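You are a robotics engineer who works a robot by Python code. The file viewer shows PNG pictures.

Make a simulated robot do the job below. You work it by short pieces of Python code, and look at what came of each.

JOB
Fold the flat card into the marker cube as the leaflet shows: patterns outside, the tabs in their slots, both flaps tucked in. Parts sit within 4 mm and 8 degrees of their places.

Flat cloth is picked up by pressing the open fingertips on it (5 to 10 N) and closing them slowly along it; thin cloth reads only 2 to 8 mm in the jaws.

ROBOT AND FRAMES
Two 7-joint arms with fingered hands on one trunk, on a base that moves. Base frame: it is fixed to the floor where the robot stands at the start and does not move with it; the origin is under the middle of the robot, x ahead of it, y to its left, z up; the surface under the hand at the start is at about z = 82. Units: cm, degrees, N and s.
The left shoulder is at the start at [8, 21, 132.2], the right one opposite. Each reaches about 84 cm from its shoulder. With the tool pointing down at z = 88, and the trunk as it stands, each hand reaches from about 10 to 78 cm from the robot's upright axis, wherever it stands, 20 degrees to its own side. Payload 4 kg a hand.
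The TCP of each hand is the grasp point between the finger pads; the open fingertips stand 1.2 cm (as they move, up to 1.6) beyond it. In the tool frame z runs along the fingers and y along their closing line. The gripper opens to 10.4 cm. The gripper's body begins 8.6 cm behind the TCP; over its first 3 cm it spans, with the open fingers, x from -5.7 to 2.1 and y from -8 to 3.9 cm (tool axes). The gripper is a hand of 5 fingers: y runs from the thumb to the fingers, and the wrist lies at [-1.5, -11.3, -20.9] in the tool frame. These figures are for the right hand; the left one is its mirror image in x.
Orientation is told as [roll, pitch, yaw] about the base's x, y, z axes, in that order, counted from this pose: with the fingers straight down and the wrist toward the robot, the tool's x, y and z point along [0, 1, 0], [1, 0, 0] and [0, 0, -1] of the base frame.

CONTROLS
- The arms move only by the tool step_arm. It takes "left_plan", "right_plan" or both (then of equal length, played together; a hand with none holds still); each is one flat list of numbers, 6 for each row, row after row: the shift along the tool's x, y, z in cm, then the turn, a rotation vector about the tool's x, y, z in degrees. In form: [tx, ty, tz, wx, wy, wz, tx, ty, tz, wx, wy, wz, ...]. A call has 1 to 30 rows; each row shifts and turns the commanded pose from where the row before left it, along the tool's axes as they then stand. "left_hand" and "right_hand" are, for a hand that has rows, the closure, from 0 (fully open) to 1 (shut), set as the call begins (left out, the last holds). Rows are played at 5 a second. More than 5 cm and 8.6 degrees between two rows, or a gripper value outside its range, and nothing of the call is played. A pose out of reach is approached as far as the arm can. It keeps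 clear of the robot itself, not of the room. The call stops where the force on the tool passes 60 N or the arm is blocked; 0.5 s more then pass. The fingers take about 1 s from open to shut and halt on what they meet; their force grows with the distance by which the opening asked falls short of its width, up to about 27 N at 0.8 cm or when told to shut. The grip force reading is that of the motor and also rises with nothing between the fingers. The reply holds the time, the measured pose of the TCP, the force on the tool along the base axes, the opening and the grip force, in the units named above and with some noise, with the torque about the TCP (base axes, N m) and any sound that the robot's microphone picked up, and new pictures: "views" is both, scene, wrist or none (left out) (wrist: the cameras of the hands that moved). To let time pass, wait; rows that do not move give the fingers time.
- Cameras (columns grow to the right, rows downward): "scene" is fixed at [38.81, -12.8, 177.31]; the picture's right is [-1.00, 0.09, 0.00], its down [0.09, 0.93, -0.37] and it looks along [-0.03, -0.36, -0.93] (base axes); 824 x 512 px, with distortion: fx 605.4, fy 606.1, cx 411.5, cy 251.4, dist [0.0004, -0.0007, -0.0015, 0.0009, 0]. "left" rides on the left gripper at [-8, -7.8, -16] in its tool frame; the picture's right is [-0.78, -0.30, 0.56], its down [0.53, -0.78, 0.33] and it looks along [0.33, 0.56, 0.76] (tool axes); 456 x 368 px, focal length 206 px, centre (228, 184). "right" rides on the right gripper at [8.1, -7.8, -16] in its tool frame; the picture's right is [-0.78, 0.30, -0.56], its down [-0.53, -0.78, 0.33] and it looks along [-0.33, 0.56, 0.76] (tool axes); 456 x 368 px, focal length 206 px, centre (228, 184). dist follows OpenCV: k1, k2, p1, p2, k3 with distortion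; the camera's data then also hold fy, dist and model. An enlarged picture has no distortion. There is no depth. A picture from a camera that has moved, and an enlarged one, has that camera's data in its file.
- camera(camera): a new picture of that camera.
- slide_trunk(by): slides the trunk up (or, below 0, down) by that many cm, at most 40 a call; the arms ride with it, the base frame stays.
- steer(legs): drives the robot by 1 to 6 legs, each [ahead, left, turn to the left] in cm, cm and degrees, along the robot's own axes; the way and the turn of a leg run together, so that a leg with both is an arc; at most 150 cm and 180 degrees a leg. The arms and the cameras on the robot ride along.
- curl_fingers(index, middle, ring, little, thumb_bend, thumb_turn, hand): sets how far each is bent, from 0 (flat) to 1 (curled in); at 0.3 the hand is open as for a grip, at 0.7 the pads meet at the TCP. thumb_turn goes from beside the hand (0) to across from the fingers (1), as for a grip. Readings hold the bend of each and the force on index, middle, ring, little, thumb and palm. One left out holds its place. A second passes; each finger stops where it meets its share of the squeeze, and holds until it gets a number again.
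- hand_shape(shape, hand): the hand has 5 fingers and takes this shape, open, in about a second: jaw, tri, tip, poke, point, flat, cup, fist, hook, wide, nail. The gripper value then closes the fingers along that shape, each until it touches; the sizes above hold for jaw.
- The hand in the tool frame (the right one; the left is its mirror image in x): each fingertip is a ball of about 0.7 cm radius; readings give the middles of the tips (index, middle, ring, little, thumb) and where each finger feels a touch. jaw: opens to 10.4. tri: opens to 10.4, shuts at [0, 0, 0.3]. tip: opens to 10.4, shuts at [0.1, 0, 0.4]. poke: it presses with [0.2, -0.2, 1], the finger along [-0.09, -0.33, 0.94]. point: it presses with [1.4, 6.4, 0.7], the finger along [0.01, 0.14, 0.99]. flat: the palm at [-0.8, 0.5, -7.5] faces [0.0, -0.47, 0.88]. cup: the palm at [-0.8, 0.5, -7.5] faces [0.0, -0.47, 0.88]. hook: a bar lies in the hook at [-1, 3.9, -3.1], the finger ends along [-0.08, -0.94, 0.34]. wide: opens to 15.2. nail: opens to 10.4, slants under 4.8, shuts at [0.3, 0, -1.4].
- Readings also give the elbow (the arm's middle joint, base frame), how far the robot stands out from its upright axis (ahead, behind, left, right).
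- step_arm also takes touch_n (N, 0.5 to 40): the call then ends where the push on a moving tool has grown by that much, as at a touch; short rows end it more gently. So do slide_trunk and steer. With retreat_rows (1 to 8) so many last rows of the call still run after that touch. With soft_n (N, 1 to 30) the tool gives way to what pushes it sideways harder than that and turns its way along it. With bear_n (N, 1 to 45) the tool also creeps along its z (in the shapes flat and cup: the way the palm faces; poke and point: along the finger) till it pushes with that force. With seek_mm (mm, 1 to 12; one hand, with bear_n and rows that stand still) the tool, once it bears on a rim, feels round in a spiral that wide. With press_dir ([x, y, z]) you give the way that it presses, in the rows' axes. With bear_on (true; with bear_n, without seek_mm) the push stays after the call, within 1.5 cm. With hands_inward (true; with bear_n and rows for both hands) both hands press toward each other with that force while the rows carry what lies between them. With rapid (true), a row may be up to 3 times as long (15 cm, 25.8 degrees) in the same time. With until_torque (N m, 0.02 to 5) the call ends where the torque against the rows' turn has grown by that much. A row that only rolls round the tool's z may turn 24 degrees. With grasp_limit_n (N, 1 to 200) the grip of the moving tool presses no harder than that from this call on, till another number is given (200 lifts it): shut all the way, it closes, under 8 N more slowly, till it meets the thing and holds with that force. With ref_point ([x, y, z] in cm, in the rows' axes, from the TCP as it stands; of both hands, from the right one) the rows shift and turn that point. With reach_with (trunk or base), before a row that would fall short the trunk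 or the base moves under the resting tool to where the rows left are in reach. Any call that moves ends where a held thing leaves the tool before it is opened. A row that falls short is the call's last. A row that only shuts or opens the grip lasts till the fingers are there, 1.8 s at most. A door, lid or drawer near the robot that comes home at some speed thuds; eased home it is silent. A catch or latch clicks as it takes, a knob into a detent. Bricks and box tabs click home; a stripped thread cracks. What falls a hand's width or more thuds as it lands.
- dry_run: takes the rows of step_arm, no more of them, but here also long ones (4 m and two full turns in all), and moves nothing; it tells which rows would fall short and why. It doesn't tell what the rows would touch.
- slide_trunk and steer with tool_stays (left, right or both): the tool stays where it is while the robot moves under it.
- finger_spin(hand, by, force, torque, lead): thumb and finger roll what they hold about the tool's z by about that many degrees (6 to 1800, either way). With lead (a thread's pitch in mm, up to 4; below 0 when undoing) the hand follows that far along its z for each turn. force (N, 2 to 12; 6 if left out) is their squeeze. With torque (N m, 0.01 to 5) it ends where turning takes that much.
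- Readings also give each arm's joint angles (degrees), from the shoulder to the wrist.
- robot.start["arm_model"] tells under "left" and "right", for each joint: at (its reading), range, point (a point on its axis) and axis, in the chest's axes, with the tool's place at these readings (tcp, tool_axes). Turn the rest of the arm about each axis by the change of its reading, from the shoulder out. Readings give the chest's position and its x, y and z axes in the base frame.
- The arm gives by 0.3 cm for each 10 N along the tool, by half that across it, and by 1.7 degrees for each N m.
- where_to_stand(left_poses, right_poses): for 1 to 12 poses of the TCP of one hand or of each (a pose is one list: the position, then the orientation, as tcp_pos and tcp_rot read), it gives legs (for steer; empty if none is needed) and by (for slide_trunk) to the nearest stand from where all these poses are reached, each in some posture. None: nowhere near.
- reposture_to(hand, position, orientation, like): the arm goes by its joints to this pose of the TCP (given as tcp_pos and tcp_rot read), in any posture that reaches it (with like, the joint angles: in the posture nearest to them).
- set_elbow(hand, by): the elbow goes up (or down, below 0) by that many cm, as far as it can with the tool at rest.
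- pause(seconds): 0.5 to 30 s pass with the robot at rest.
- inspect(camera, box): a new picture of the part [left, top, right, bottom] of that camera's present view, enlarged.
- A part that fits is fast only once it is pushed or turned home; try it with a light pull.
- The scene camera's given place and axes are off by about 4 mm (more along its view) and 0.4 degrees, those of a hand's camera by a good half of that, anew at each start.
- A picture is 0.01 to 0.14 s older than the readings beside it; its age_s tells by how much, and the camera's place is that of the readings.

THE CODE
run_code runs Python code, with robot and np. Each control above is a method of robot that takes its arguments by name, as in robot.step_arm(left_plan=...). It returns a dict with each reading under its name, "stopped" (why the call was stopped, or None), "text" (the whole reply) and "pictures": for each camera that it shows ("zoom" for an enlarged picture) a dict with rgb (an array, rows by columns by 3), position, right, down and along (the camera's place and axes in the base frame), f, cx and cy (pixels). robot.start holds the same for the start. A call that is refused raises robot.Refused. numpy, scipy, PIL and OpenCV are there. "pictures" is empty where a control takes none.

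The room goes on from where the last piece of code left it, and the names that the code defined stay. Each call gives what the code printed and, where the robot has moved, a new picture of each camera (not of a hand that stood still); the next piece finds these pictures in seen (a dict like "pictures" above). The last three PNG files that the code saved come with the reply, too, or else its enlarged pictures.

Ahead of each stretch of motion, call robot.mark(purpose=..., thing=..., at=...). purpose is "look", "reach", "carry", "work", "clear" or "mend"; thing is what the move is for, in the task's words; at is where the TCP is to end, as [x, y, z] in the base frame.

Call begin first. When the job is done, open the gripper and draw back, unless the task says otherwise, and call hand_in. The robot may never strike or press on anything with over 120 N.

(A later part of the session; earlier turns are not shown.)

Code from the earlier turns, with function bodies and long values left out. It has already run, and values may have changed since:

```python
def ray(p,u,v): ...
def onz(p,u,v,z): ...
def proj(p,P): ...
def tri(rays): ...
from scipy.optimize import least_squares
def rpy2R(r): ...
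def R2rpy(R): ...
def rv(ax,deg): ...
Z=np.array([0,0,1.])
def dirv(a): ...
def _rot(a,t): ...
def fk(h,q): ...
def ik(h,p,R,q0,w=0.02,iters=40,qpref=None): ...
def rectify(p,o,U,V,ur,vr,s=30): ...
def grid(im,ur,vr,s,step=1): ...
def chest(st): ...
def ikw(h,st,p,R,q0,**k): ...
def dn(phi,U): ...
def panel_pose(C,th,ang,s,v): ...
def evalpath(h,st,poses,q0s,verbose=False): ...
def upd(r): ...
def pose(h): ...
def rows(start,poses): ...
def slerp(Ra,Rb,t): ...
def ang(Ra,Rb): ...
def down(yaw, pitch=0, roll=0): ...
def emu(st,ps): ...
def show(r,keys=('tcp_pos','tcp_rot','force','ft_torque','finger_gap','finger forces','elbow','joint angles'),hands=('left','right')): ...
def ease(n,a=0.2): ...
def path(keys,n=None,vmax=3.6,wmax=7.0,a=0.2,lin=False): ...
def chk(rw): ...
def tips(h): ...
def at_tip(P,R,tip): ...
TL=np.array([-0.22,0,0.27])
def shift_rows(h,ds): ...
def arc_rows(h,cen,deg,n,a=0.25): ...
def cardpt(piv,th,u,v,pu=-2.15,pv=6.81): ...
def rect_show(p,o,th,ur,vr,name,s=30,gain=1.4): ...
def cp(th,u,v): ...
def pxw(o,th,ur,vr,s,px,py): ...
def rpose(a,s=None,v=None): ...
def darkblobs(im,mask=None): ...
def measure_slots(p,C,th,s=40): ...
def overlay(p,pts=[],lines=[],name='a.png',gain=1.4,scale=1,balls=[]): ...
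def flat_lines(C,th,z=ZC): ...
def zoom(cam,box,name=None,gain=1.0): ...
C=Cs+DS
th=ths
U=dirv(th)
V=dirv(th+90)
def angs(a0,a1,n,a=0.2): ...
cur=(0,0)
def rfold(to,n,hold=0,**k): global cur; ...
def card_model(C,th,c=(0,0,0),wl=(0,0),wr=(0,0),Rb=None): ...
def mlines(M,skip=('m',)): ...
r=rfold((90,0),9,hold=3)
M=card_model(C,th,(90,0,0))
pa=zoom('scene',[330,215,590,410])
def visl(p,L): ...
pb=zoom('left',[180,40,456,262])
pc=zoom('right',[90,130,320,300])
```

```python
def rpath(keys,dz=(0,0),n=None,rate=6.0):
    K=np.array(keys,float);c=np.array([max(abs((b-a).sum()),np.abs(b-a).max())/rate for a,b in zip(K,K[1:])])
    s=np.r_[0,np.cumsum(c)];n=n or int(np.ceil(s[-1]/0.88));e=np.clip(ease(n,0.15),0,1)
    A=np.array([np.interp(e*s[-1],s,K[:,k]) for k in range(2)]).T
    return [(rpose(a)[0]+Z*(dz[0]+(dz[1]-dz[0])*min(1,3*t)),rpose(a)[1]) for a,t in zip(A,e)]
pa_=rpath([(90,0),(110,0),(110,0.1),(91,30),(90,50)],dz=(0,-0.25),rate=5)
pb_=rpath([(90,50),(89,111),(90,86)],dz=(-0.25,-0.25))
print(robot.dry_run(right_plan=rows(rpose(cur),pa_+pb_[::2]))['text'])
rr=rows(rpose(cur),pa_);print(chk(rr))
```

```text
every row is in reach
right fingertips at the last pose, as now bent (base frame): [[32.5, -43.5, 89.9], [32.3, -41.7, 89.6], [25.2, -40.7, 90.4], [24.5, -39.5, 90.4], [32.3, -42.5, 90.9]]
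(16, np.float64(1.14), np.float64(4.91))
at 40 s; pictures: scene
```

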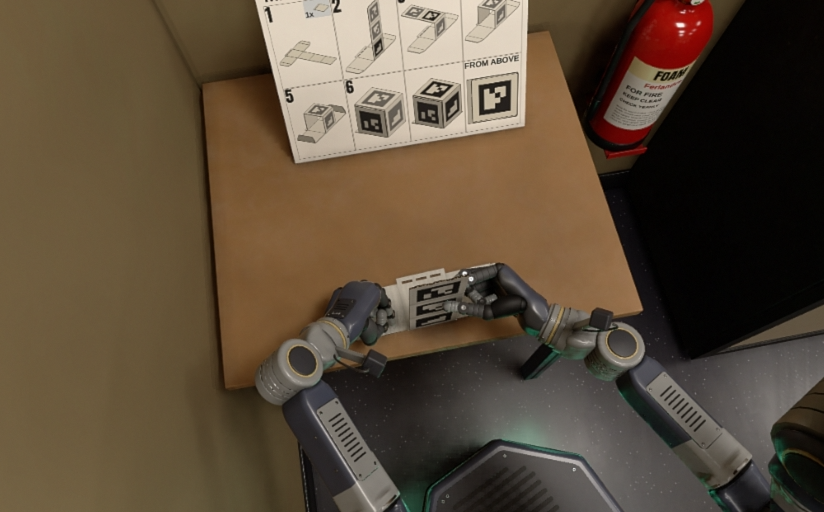

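```python
def rrun(ps_,hold=0,**k):
    global rcmd
    rr=rows(rcmd,ps_)+[0]*(6*hold)
    robot.mark(purpose='work',thing='strip of the card',at=[float(x) for x in ps_[-1][0]])
    r=robot.step_arm(right_plan=rr,**k);rcmd=ps_[-1];show(r)
    print('  aim',ps_[-1][0],'rot err',round(ang(ps_[-1][1],pose('right')[1]),2),'tips',[r['right_fingertips'][i] for i in(0,1,4)],'L',r['left_fingertips'][0],r.get('right_mean force'),r.get('left_mean force'))
    return r
rcmd=rpose(cur)
r=rrun(rpath([(90,0),(110,0)],dz=(0,-0.2),rate=5),hold=2)
r=rrun(rpath([(110,0),(92,28),(90,50)],dz=(-0.2,-0.25),rate=5),hold=2)
def views(M,sb=[330,215,590,410],lb=[180,20,456,242],rb=[60,110,320,320],skip=('m',)):
    out=[]
    for cam,b,nm,sc,gn in(('scene',sb,'a.png',1,1.4),('left',lb,'b.png',2,1.4),('right',rb,'c.png',2,1.7)):
        p=zoom(cam,b);overlay(p,lines=visl(p,mlines(M,skip)) if M else [],name=nm,scale=sc,gain=gn);out.append(p)
    return out
pa,pb,pc=views(card_model(C,th,(90,50,0)))
```

```text
t 41.5 stopped None {"right joints allow a turn about the tool's z of": [150.0, -10.0], 'robot x, y, heading': [13.75, 3.46, -60.9], 'chest position': [14.06, 3.77, 121.28]}
  left {'tcp_pos': [39.79, -38.97, 83.1], 'tcp_rot': [-25.3, -7.4, -104.5], 'force': [-0.5, 0.2, 7.9], 'ft_torque': [0.09, -0.03, -0.01], 'finger_gap': 0.0, 'finger forces': [7.5, 0.1, 0.0, 0.0, 0.0, 0.0], 'elbow': [38.82, -2.6, 93.13], 'joint angles': [-12.6, 23.6, 13.0, 76.1, 41.9, -80.9, -36.6]}
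  right {'tcp_pos': [31.96, -41.85, 94.41], 'tcp_rot': [90.1, 19.9, -83.8], 'force': [0.8, -0.6, 2.9], 'ft_torque': [0.04, 0.05, 0.01], 'finger_gap': 0.03, 'finger forces': [11.1, 7.7, 0.0, 0.1, 19.5, 0.0], 'elbow': [-4.34, -7.01, 92.17], 'joint angles': [-3.9, -10.6, 4.1, 105.8, 62.4, -35.9, 42.7]}
  aim [ 32.   -41.89  94.35] rot err 0.17 tips [[1.06, 0.46, 0.41], [-0.68, 0.42, 0.41], [0.12, -0.7, 0.3]] L [-0.4, -0.77, -0.09] [2.16, -0.51, 3.63] [-0.14, 0.58, 7.89]
t 44.4 stopped None {"right joints allow a turn about the tool's z of": [120.0, -30.0], 'robot x, y, heading': [13.74, 3.46, -60.9], 'chest position': [14.08, 3.76, 121.28]}
  left {'tcp_pos': [39.77, -38.96, 83.09], 'tcp_rot': [-25.3, -7.4, -104.5], 'force': [-0.5, 0.7, 7.1], 'ft_torque': [0.05, -0.01, 0.0], 'finger_gap': 0.0, 'finger forces': [7.3, 0.1, 0.1, 0.0, 0.1, 0.1], 'elbow': [38.82, -2.6, 93.13], 'joint angles': [-12.6, 23.6, 13.0, 76.2, 41.9, -80.9, -36.6]}
  right {'tcp_pos': [31.94, -41.24, 93.17], 'tcp_rot': [90.2, 50.1, -83.8], 'force': [1.5, -0.8, 2.2], 'ft_torque': [0.01, 0.02, 0.03], 'finger_gap': 0.03, 'finger forces': [10.0, 8.4, 0.0, 0.0, 19.5, 0.1], 'elbow': [-2.49, -9.79, 91.27], 'joint angles': [-1.0, -4.7, 3.7, 109.1, 45.7, -59.6, 82.7]}
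  aim [ 31.95 -41.36  93.24] rot err 0.16 tips [[1.06, 0.46, 0.41], [-0.68, 0.42, 0.41], [0.32, -0.79, 0.29]] L [-0.45, -0.7, -0.12] [1.74, -0.58, 2.13] [0.0, 0.89, 7.12]
at 44 s; pictures: scene, right, a.png, b.png, c.png
```

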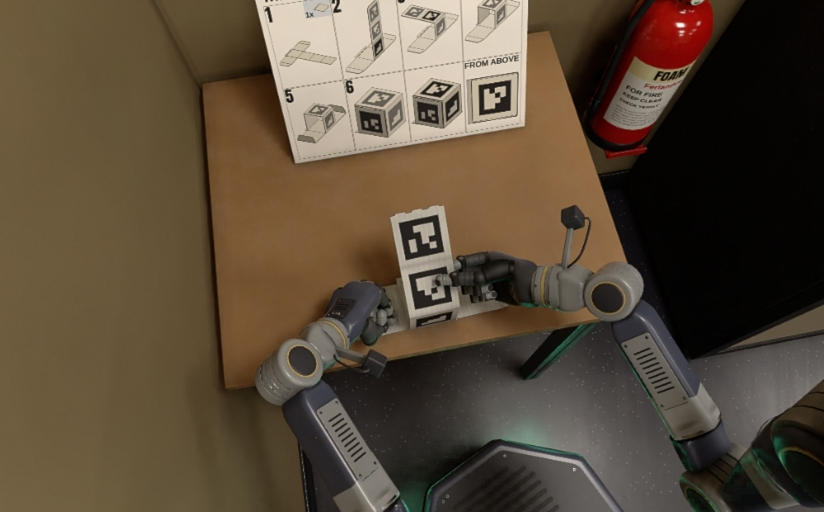

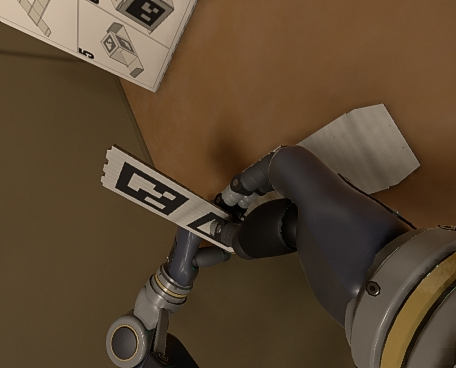

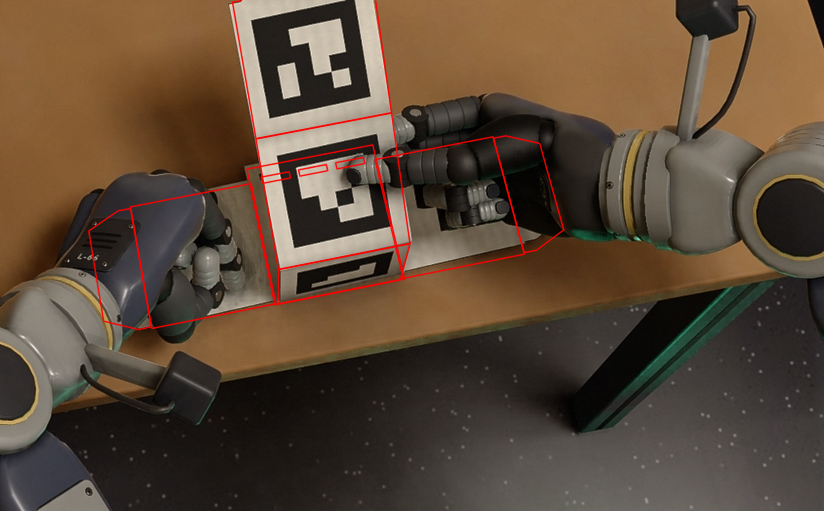

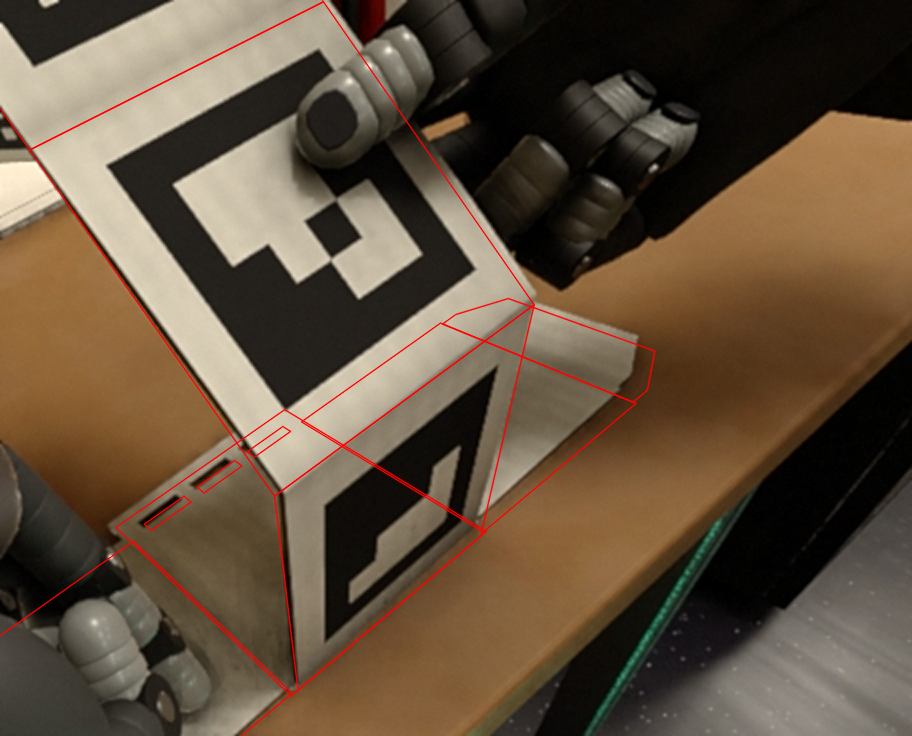

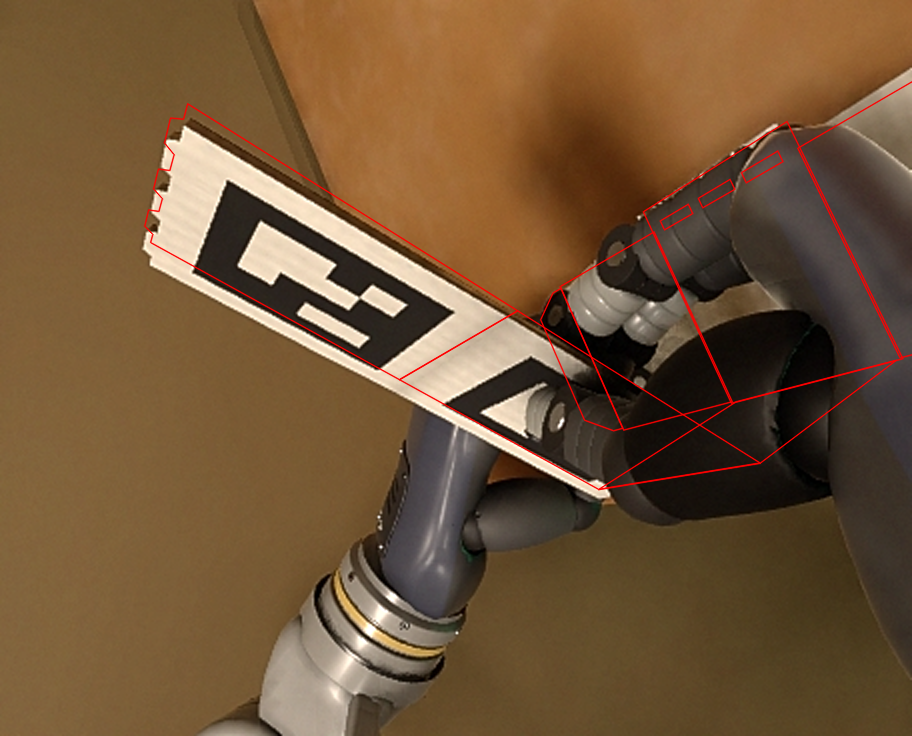

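```python
r=rrun(rpath([(90,50),(89.5,110)],dz=(-0.25,-0.15),rate=6),hold=2)
pa,pb,pc=views(card_model(C,th,(89.5,110,0)),lb=[100,40,376,262],rb=[60,60,380,320])
```

```text
t 47.6 stopped None {"right joints allow a turn about the tool's z of": [80.0, -90.0], 'robot x, y, heading': [13.74, 3.46, -60.9], 'chest position': [14.05, 3.7, 121.28]}
  left {'tcp_pos': [39.75, -38.99, 83.09], 'tcp_rot': [-25.3, -7.4, -104.5], 'force': [0.8, 0.3, 6.6], 'ft_torque': [0.03, 0.0, -0.01], 'finger_gap': 0.0, 'finger forces': [6.9, 0.1, 0.0, 0.0, 0.0, 0.0], 'elbow': [38.82, -2.6, 93.13], 'joint angles': [-12.6, 23.5, 13.0, 76.3, 41.9, -80.9, -36.6]}
  right {'tcp_pos': [32.11, -42.1, 88.2], 'tcp_rot': [-89.9, 70.4, 96.3], 'force': [-1.1, -0.2, 2.0], 'ft_torque': [0.06, 0.01, 0.02], 'finger_gap': 0.03, 'finger forces': [11.3, 7.9, 0.0, 0.0, 21.1, 0.0], 'elbow': [2.4, -18.83, 91.8], 'joint angles': [2.9, 16.0, 8.1, 85.1, 53.9, -98.0, 121.5]}
  aim [ 32.04 -42.2   88.26] rot err 0.17 tips [[1.2, 0.4, 0.39], [-0.69, 0.44, 0.3], [0.23, -0.75, 0.36]] L [-0.45, -0.7, -0.12] [0.01, -0.07, 1.58] [-0.09, 0.92, 7.69]
at 48 s; pictures: scene, right, a.png, b.png, c.png
```

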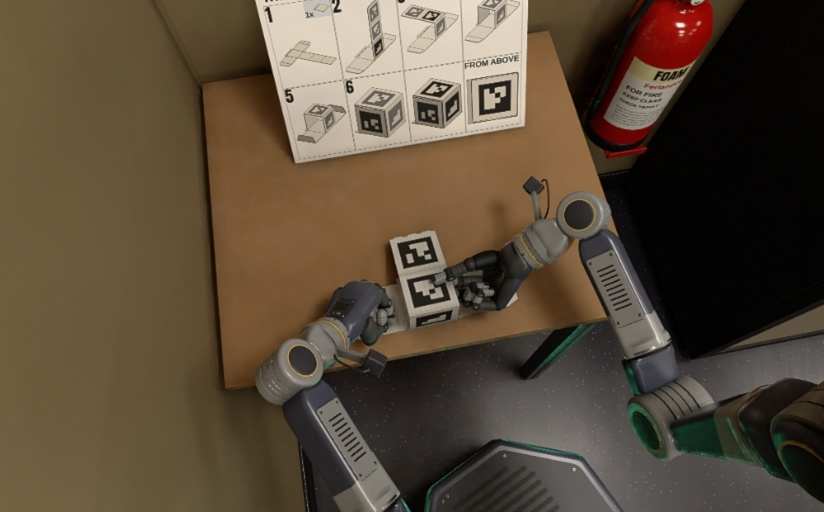

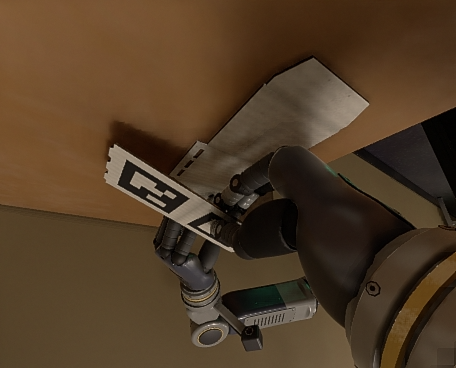

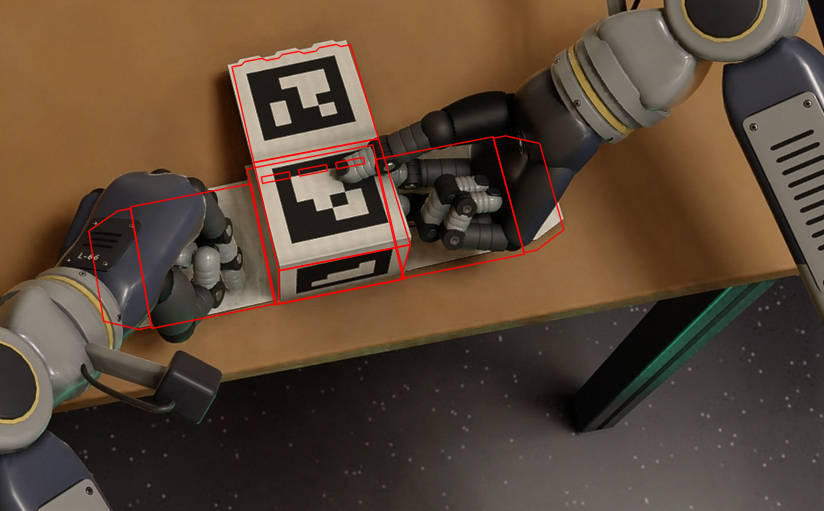

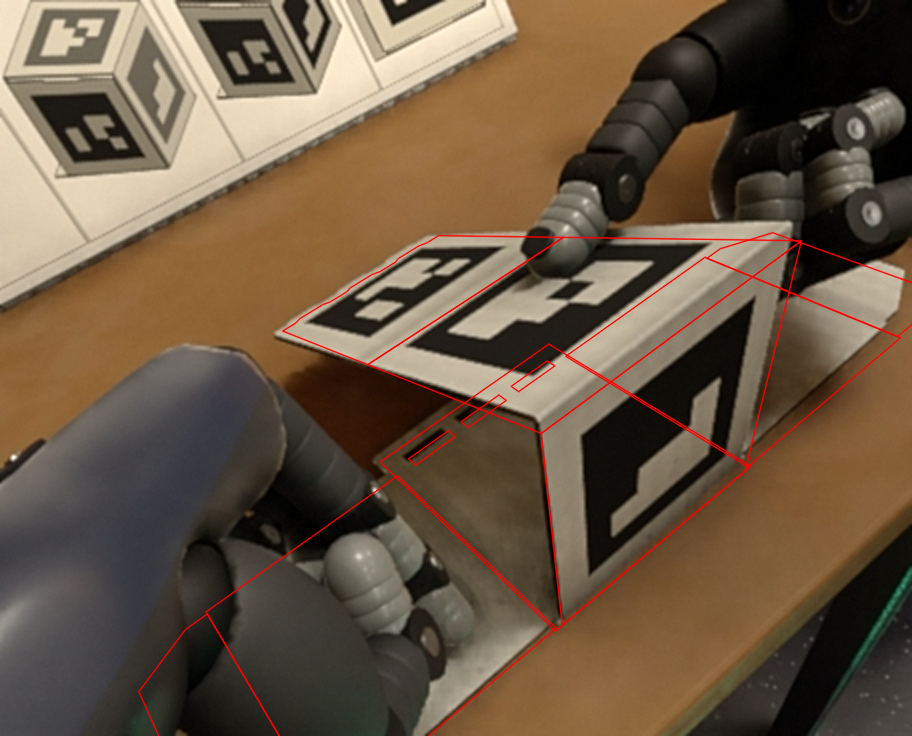

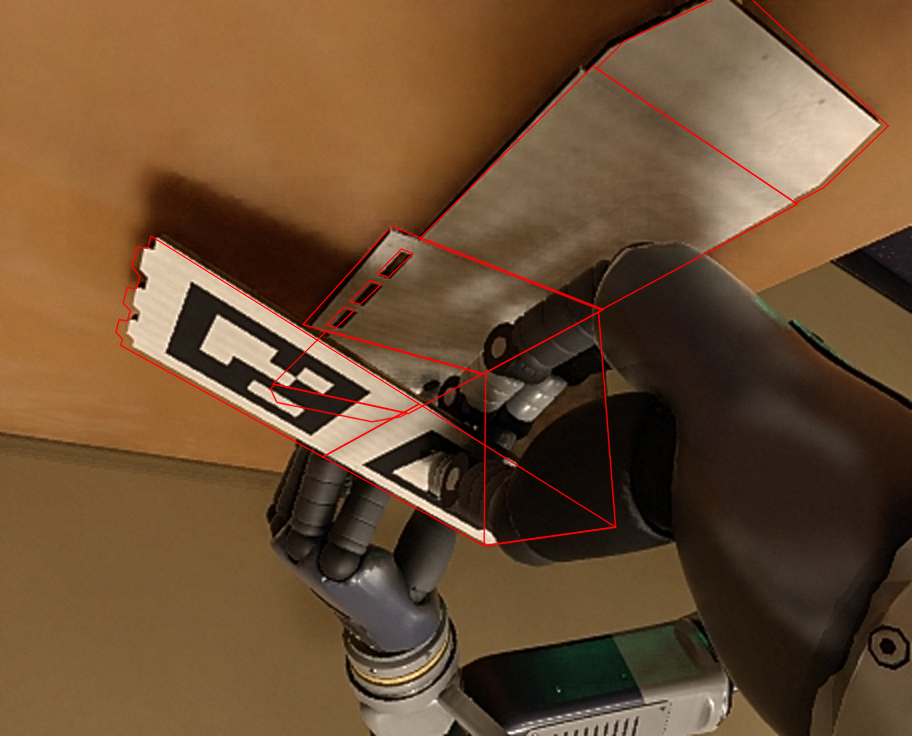

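```python
r=rrun(rpath([(89.5,110),(90,84)],dz=(-0.15,-0.15),rate=6))
def cw(u,v,z): return np.array([C[0],C[1],82.15])+u*U+v*V+z*Z
RLp=down(-165,0,38)
p0=pose('left')
keys=[p0,at_tip(cw(-2,7.6,4.5),slerp(p0[1],RLp,0.05),TL),at_tip(cw(2.5,7.2,10.5),slerp(p0[1],RLp,0.5),TL),at_tip(cw(8.3,1.0,11.3),RLp,TL)]
lp=path(keys,14);rl=rows(p0,lp);print(chk(rl))
def push3(c3,s=4.3,off=0.8,v=0.8,c12=(90,84),sh=np.zeros(3)):
    p,d,n,V_=panel_pose(C,th,(c12[0],c12[1],c3),s,v);return p-off*n+sh
arc=[at_tip(push3(a),RLp,TL) for a in range(0,111,22)]
d=robot.dry_run(left_plan=rows(p0,lp+arc));print(d['text'])
if 'every row' in d['text']:
    robot.mark(purpose='reach',thing='last panel with the tabs',at=[float(x) for x in lp[-1][0]])
    r=robot.step_arm(left_plan=rl);show(r);print(r['left_fingertips'][0],tips('left')[0],cw(8.3,1.0,11.3))
    pa,pb,pc=views(card_model(C,th,(90,84,0)),lb=[150,100,456,346],rb=[60,60,380,320])
```

```text
t 49.1 stopped None {"right joints allow a turn about the tool's z of": [100.0, -70.0], 'robot x, y, heading': [13.75, 3.46, -60.9], 'chest position': [14.07, 3.72, 121.28]}
  left {'tcp_pos': [39.75, -38.99, 83.09], 'tcp_rot': [-25.3, -7.4, -104.5], 'force': [-0.9, 0.1, 7.0], 'ft_torque': [0.0, 0.01, -0.02], 'finger_gap': 0.0, 'finger forces': [7.0, 0.0, 0.0, 0.1, 0.0, 0.0], 'elbow': [38.68, -2.78, 93.08], 'joint angles': [-12.6, 23.5, 13.0, 76.2, 41.9, -80.8, -36.6]}
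  right {'tcp_pos': [32.18, -42.35, 90.42], 'tcp_rot': [90.7, 84.1, -83.2], 'force': [0.3, -0.2, 1.3], 'ft_torque': [0.02, 0.02, 0.02], 'finger_gap': 0.03, 'finger forces': [10.8, 8.6, 0.0, 0.0, 20.2, 0.0], 'elbow': [1.09, -15.66, 90.88], 'joint angles': [1.6, 8.8, 6.5, 97.5, 48.5, -85.2, 107.0]}
  aim [ 32.07 -42.54  90.54] rot err 0.13 tips [[1.2, 0.4, 0.39], [-0.72, 0.5, 0.38], [0.23, -0.75, 0.36]] L [-0.45, -0.7, -0.12] None None
(14, np.float64(2.14), np.float64(5.63))
left hand would fall short: row 10, 11, 12, 13, 14, 16 (row 10: joint 4 at its end (1 is at the shoulder); short by 1.5 cm and 6.0 degrees; no clear posture reaches the last pose from here; it does with the base 10.0 cm ahead and 0.0 to the left and the trunk moved by -15.0; with reach_with the robot looks for a place from which the rows are in reach)
left fingertips at the last pose, as now bent (base frame): [[35.8, -44.5, 86.6], [36.5, -48.3, 89.5], [37.2, -49.9, 89.1], [37.6, -51.2, 88.9], [36.0, -46.8, 89.9]]
at 49 s; pictures: scene, right
```

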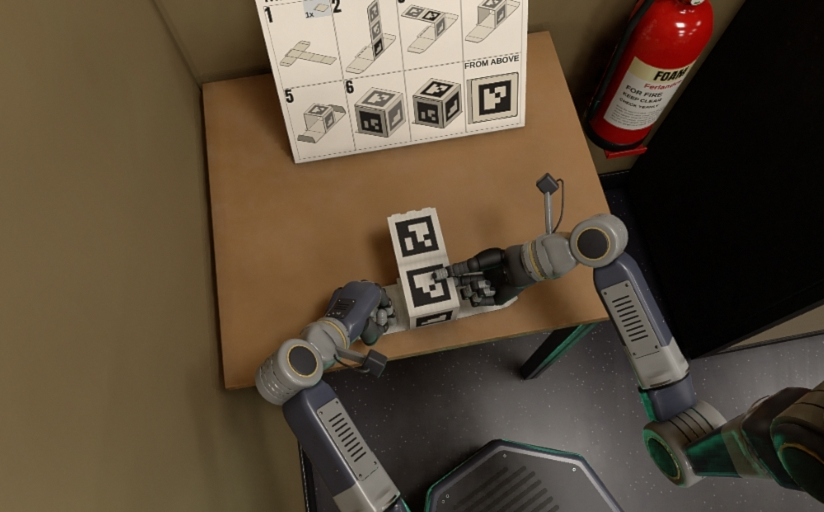

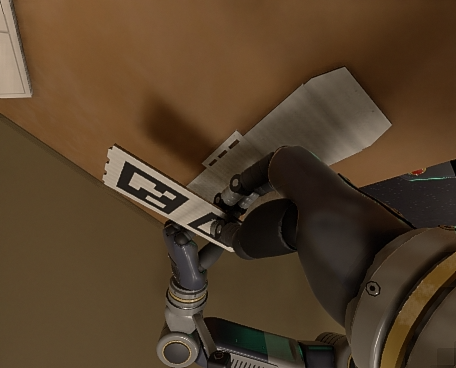

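```python
RL0=down(-118,5,22);RL1=down(-134,0,38)
def RLc(c3): return slerp(RL0,RL1,np.clip(c3/105,0,1))
p0=pose('left')
keys=[p0,at_tip(cw(-2,7.6,4.5),slerp(p0[1],RL0,0.1),TL),at_tip(cw(2.5,7.0,10.8),slerp(p0[1],RL0,0.6),TL),at_tip(cw(8.3,1.5,11.3),RL0,TL)]
lp=path(keys,10);rl=rows(p0,lp);print(chk(rl))
arc=[at_tip(push3(a,v=1.5),RLc(a),TL) for a in range(0,121,20)]
d=robot.dry_run(left_plan=rows(p0,lp+arc));print(d['text'])
if 'every row' in d['text']:
    robot.mark(purpose='reach',thing='last panel with the tabs',at=[float(x) for x in lp[-1][0]])
    r=robot.step_arm(left_plan=rl);show(r);print(r['left_fingertips'][0],tips('left')[0],cw(8.3,1.5,11.3))
    pa,pb,pc=views(card_model(C,th,(90,84,0)),lb=[150,100,456,346],rb=[60,60,380,320])
```

```text
(10, np.float64(2.66), np.float64(1.8))
every row is in reach
left fingertips at the last pose, as now bent (base frame): [[36.2, -43.3, 86.7], [38.8, -46.2, 89.6], [40.3, -47.2, 89.2], [41.3, -48.1, 89.0], [37.6, -45.2, 90.0]]
t 52.4 stopped None {"left joints allow a turn about the tool's z of": [40.0, -130.0], 'robot x, y, heading': [13.74, 3.46, -60.9], 'chest position': [14.03, 3.62, 121.25]}
  left {'tcp_pos': [36.61, -49.14, 93.22], 'tcp_rot': [-22.3, -4.5, -116.1], 'force': [0.2, -0.8, -0.3], 'ft_torque': [0.01, 0.02, 0.01], 'finger_gap': 0.0, 'finger forces': [0.0, 0.0, 0.0, 0.0, 0.0, 0.1], 'elbow': [41.42, -14.48, 101.16], 'joint angles': [-15.7, 52.1, 6.3, 53.6, 37.6, -86.4, -33.4]}
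  right {'tcp_pos': [31.93, -42.48, 90.38], 'tcp_rot': [89.4, 83.8, -84.5], 'force': [0.0, 0.8, 0.5], 'ft_torque': [0.02, -0.03, 0.0], 'finger_gap': 0.03, 'finger forces': [10.8, 8.2, 0.0, 0.0, 19.4, 0.1], 'elbow': [0.82, -15.58, 91.52], 'joint angles': [1.6, 8.5, 6.4, 98.0, 48.3, -85.1, 106.8]}
[-0.23, 0.13, 0.29] [ 36.26 -49.13  93.05] [ 36.21 -49.27  93.45]
at 52 s; pictures: scene, left, a.png, b.png, c.png
```

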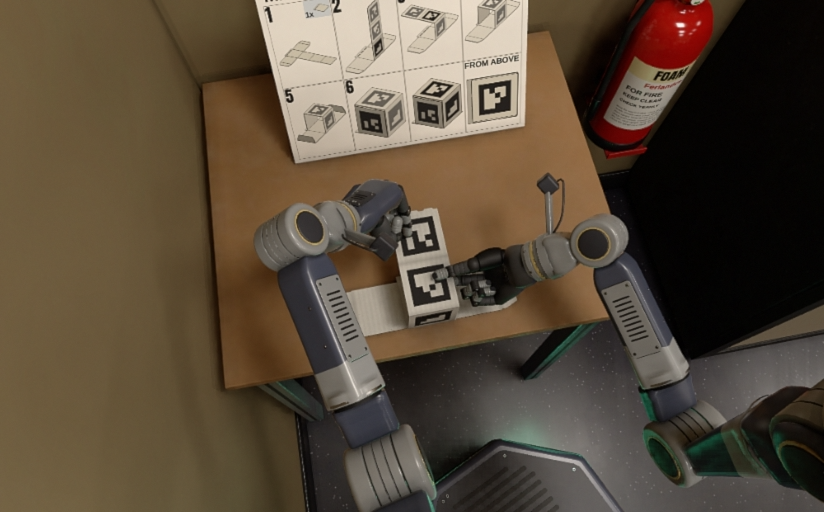

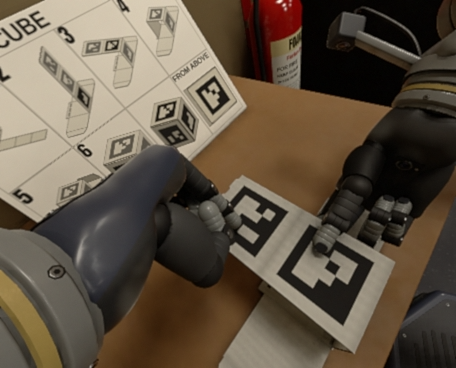

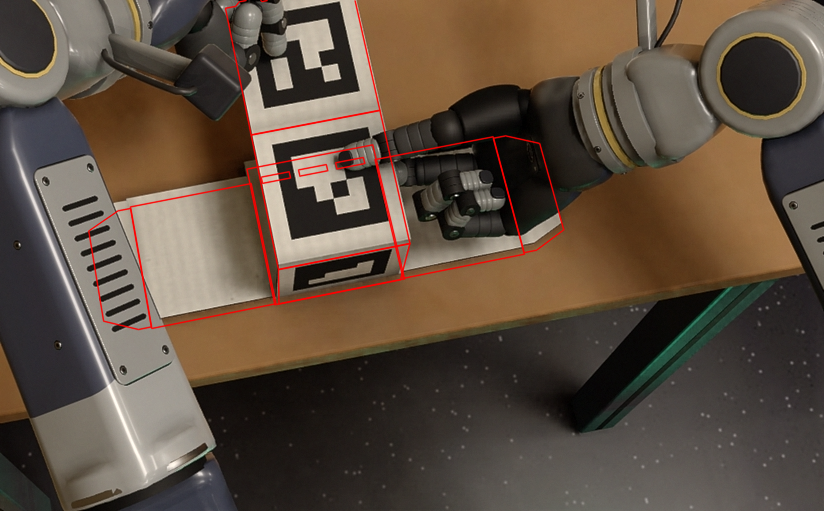

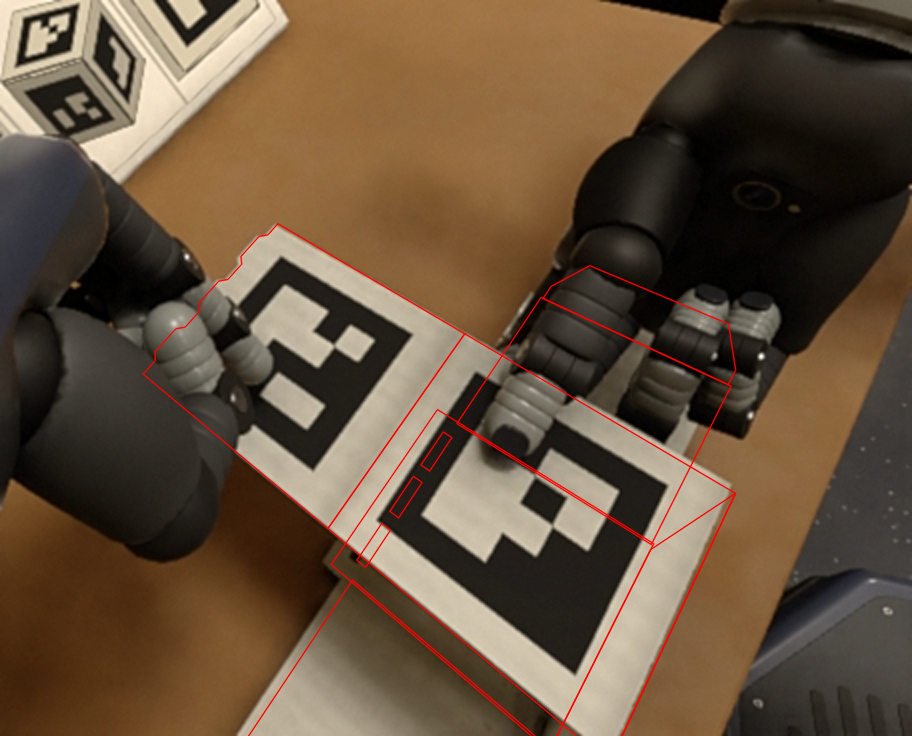

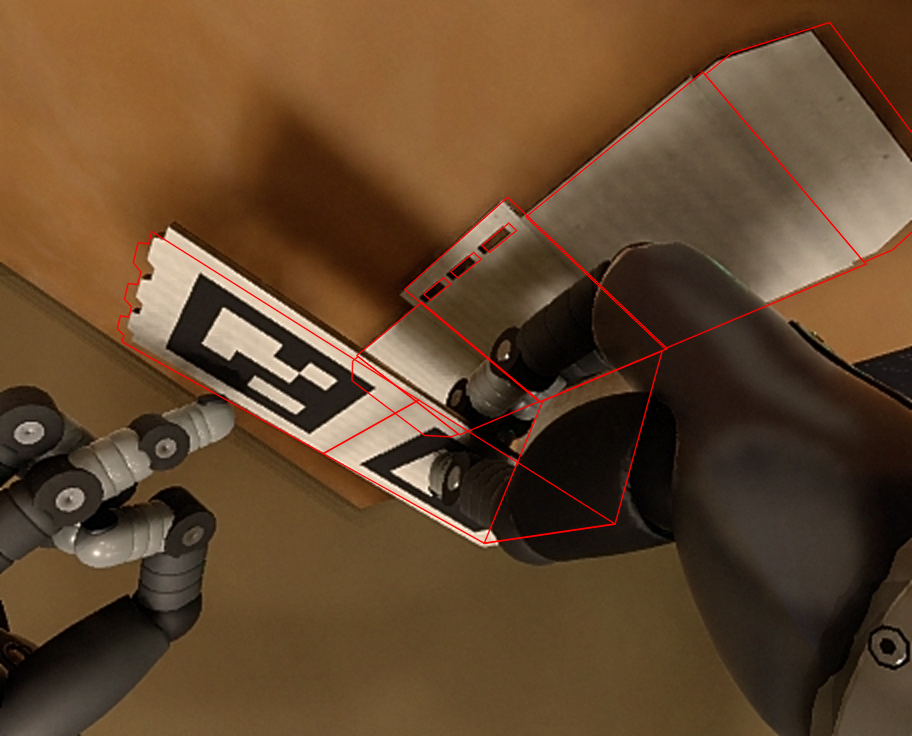

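```python
def go(h,ps_,purpose,thing,hold=0,start=None,**k):
    rr=rows(start or pose(h),ps_)+[0]*(6*hold)
    robot.mark(purpose=purpose,thing=thing,at=[float(x) for x in ps_[-1][0]])
    r=robot.step_arm(**{h+'_plan':rr},**k);show(r)
    print('  aim',ps_[-1][0],'rot err',round(ang(ps_[-1][1],pose(h)[1]),2),'tip',tips(h)[0],r[h+'_fingertips'][0],r.get(h+'_mean force'),r.get(h+'_touch'))
    return r
lp=[at_tip(push3(a,v=1.5),RLc(a),TL) for a in -10+120*ease(14,0.15)]
print(chk(rows(pose('left'),lp)))
r=go('left',lp,'work','last panel with the tabs',hold=2)
pa,pb,pc=views(card_model(C,th,(90,84,110)),lb=[180,120,400,298],rb=[130,100,290,230])
```

```text
(14, np.float64(0.74), np.float64(2.27))
t 56.1 stopped None {"left joints allow a turn about the tool's z of": [0.0, -120.0], 'robot x, y, heading': [13.74, 3.46, -60.9], 'chest position': [14.04, 3.59, 121.25]}
  left {'tcp_pos': [36.03, -45.15, 86.56], 'tcp_rot': [-38.3, 0.0, -134.3], 'force': [2.3, -1.7, 0.1], 'ft_torque': [0.02, 0.04, -0.04], 'finger_gap': 0.0, 'finger forces': [0.7, 0.0, 0.0, 0.1, 2.2, 0.0], 'elbow': [44.15, -19.04, 108.51], 'joint angles': [-11.2, 68.5, 7.0, 6.2, 42.7, -89.6, -57.1]}
  right {'tcp_pos': [31.89, -42.49, 90.39], 'tcp_rot': [89.4, 83.9, -84.3], 'force': [-0.8, 2.2, -0.3], 'ft_torque': [0.03, 0.03, 0.09], 'finger_gap': 0.03, 'finger forces': [13.6, 8.6, 0.0, 0.0, 22.2, 0.0], 'elbow': [0.82, -15.58, 91.52], 'joint angles': [1.7, 8.5, 6.5, 98.0, 48.4, -85.3, 106.7]}
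  aim [ 35.97 -44.92  86.7 ] rot err 0.42 tip [ 35.68 -44.99  86.47] [-0.23, 0.13, 0.29] [1.87, -2.55, 0.36] [[-0.74, -0.2, 0.56], None, None, None, [-0.88, -2.31, -2.28]]
at 56 s; pictures: scene, left, a.png, b.png, c.png
```

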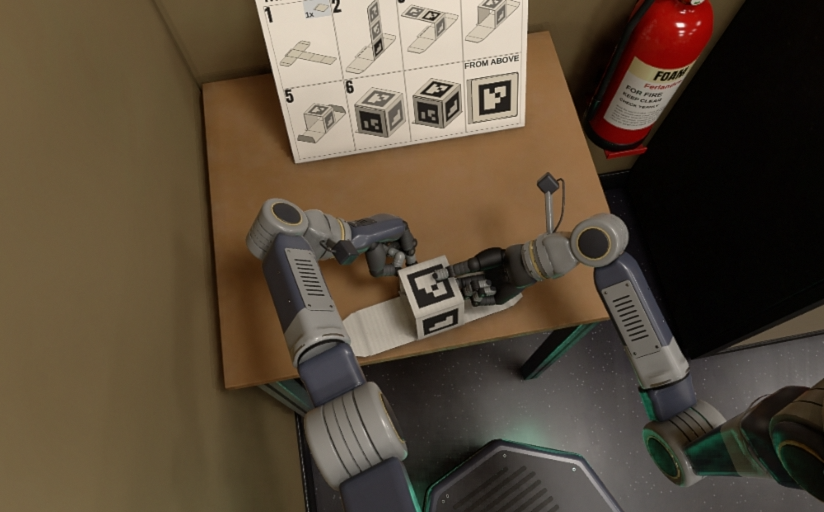

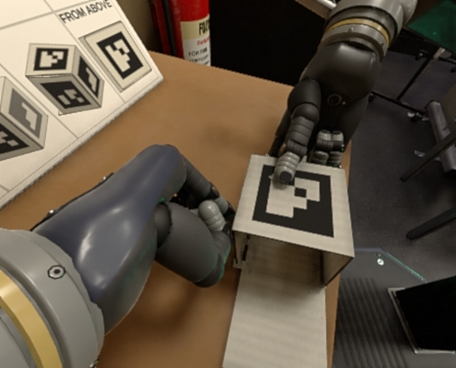

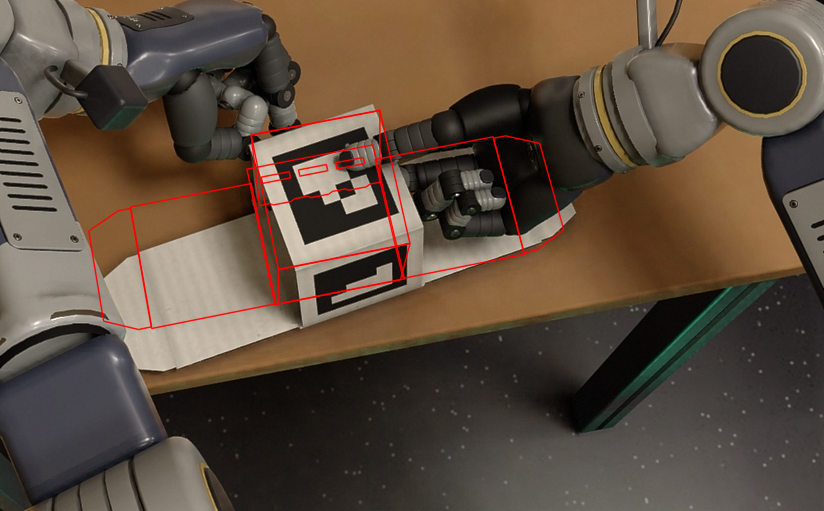

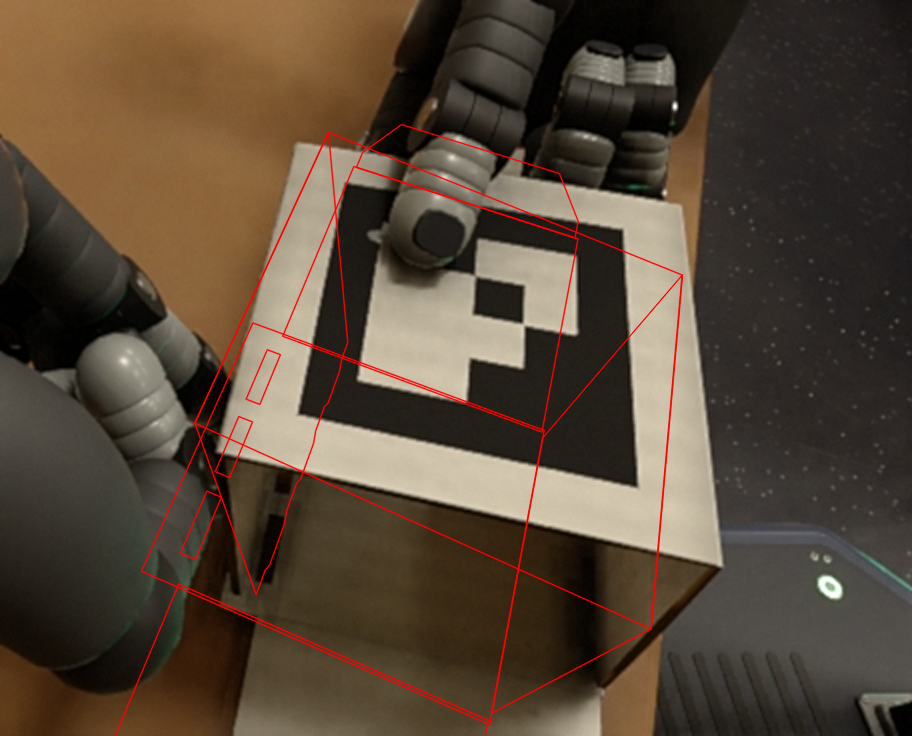

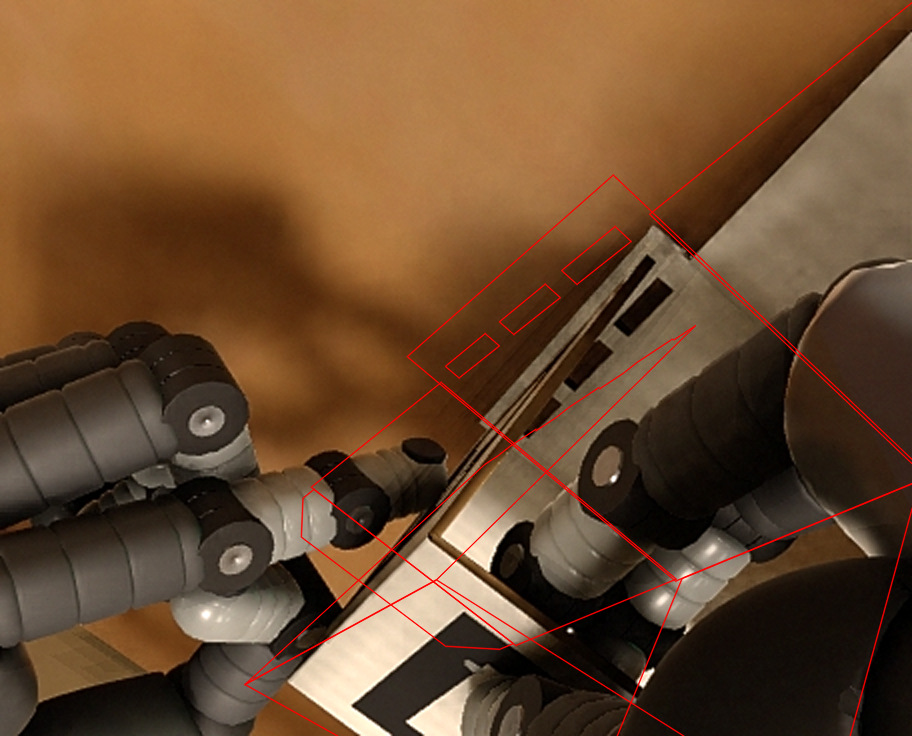

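```python
PN=['x','y','z','th','rx','ry','c1','c2','c3','wl','fl','wr','fr']
def frames(q):
    B=rv(Z,q['th'])@rv([1,0,0],q['rx'])@rv([0,1,0],q['ry']);c=np.array([q['x'],q['y'],q['z']])
    ex=np.array([1.,0,0]);ey=np.array([0,1.,0]);F={'b':(c,B@ex,B@ey,B@Z)}
    p=-4*ex;phi=0
    for i in(1,2,3):
        phi+=q['c%d'%i];d,n=dn(phi,ex);F['p%d'%i]=(c+B@p,B@d,B@ey,B@n);p=p+8*d
    for nm,s in(('l',1),('r',-1)):
        p=4*s*ey;d,n=dn(q['w'+nm],-s*ey);F['w'+nm]=(c+B@p,B@d,B@ex,B@n)
        d2,n2=dn(q['w'+nm]+q['f'+nm],-s*ey);F['f'+nm]=(c+B@(p+7.72*d),B@d2,B@ex,B@n2)
    return F
def mp(F,k,a,b,w=0): o,d,e,n=F[k];return o+a*d+b*e+w*n
def qmodel(q): return card_model([q['x'],q['y'],q['z']],0,(q['c1'],q['c2'],q['c3']),(q['wl'],q['fl']),(q['wr'],q['fr']),Rb=rv(Z,q['th'])@rv([1,0,0],q['rx'])@rv([0,1,0],q['ry']))
def fit(q0,obs,free,prior={},camsig=0.12):
    # obs: list of (picture, scale, [(panel,a,b,w,px,py)])
    def res(x,full=False):
        q=dict(q0);q.update(zip(free,x[:len(free)]));F=frames(q);R=[];E=[]
        for j,(p,sc,pts) in enumerate(obs):
            off=x[len(free)+3*j:len(free)+3*j+3]
            for k,a,b,w,u,v in pts:
                o,d=ray(p,(u+0.5)/sc-0.5,(v+0.5)/sc-0.5);e=np.cross(mp(F,k,a,b,w)-o-off,d);R+=list(e/0.05);E.append(round(float(np.linalg.norm(e)),2))
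            R+=list(off/camsig)
        for k,(m,s) in prior.items():R.append((q[k]-m)/s)
        return (q,E) if full else np.array(R)
    s=least_squares(res,[q0[k] for k in free]+[0]*(3*len(obs)),loss='soft_l1',f_scale=2)
    q,E=res(s.x,True);print({k:round(float(q[k]),2) for k in free});print('res',E,'cam',np.round(s.x[len(free):],2));return q
Q=dict(x=33,y=-39.5,z=82.15,th=-76,rx=0,ry=0,c1=80,c2=94,c3=95,wl=0,fl=0,wr=0,fr=0)
obs=[(pa,1,[('p2',-0.1,3.82,-.1,282,273),('p2',8.1,-3.82,-.1,375,104),('p1',-0.1,3.82,-.1,303,328),('p1',-0.1,-3.82,-.1,422,287),('wl',7.8,-3.95,.1,176,369),('wl',7.8,3.95,.1,128,257),('p2',1.2,2.8,-.1,305,244),('p2',1.2,-2.8,-.1,398,213),('p2',6.8,2.8,-.1,272,158),('p2',6.8,-2.8,-.1,364,128)]),
(pb,2,[('p2',8.1,-3.82,-.1,296,143),('p2',-.1,-3.82,-.1,681,205),('p2',-.1,3.82,-.1,722,567),('p2',8.1,3.82,-.1,219,452),('p2',6.8,-2.8,-.1,347,183),('p2',1.2,-2.8,-.1,622,229),('p2',1.2,2.8,-.1,637,487),('p2',6.8,2.8,-.1,299,413),('p1',0,3.82,0,603,686),('p3',7.88,3.82,0,236,594)]),
(pc,2,[('b',4.95,-4.08,.1,653,225),('b',4.95,4.08,.1,480,422),('p3',7.88,-3.82,0,650,259),('p2',8.1,-3.82,-.1,429,538),('p2',8.1,3.82,-.1,287,683),('b',3.79,-3.3,.1,673,288)])]
Q=fit(Q,obs,['x','y','z','th','rx','ry','c1','c2','c3'],prior={'z':(82.2,0.3)})
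M=qmodel(Q)
for p,nm,sc,gn in((pa,'a.png',1,1.4),(pb,'b.png',2,1.6),(pc,'c.png',2,1.7)):overlay(p,lines=visl(p,mlines(M)),name=nm,scale=sc,gain=gn)
```

```text
{'x': 33.19, 'y': -39.66, 'z': 82.65, 'th': -75.8, 'rx': 0.23, 'ry': 7.05, 'c1': 93.41, 'c2': 83.88, 'c3': 92.04}
res [0.78, 0.22, 0.05, 0.07, 0.04, 0.59, 0.04, 0.02, 0.04, 0.07, 0.02, 0.07, 0.1, 0.07, 0.06, 0.04, 0.05, 0.03, 0.07, 0.03, 0.01, 0.02, 0.05, 0.08, 0.04, 0.06] cam [-0.03  0.06 -0.16  0.11  0.1  -0.04 -0.07 -0.2   0.13]
at 56 s; pictures: a.png, b.png, c.png
```

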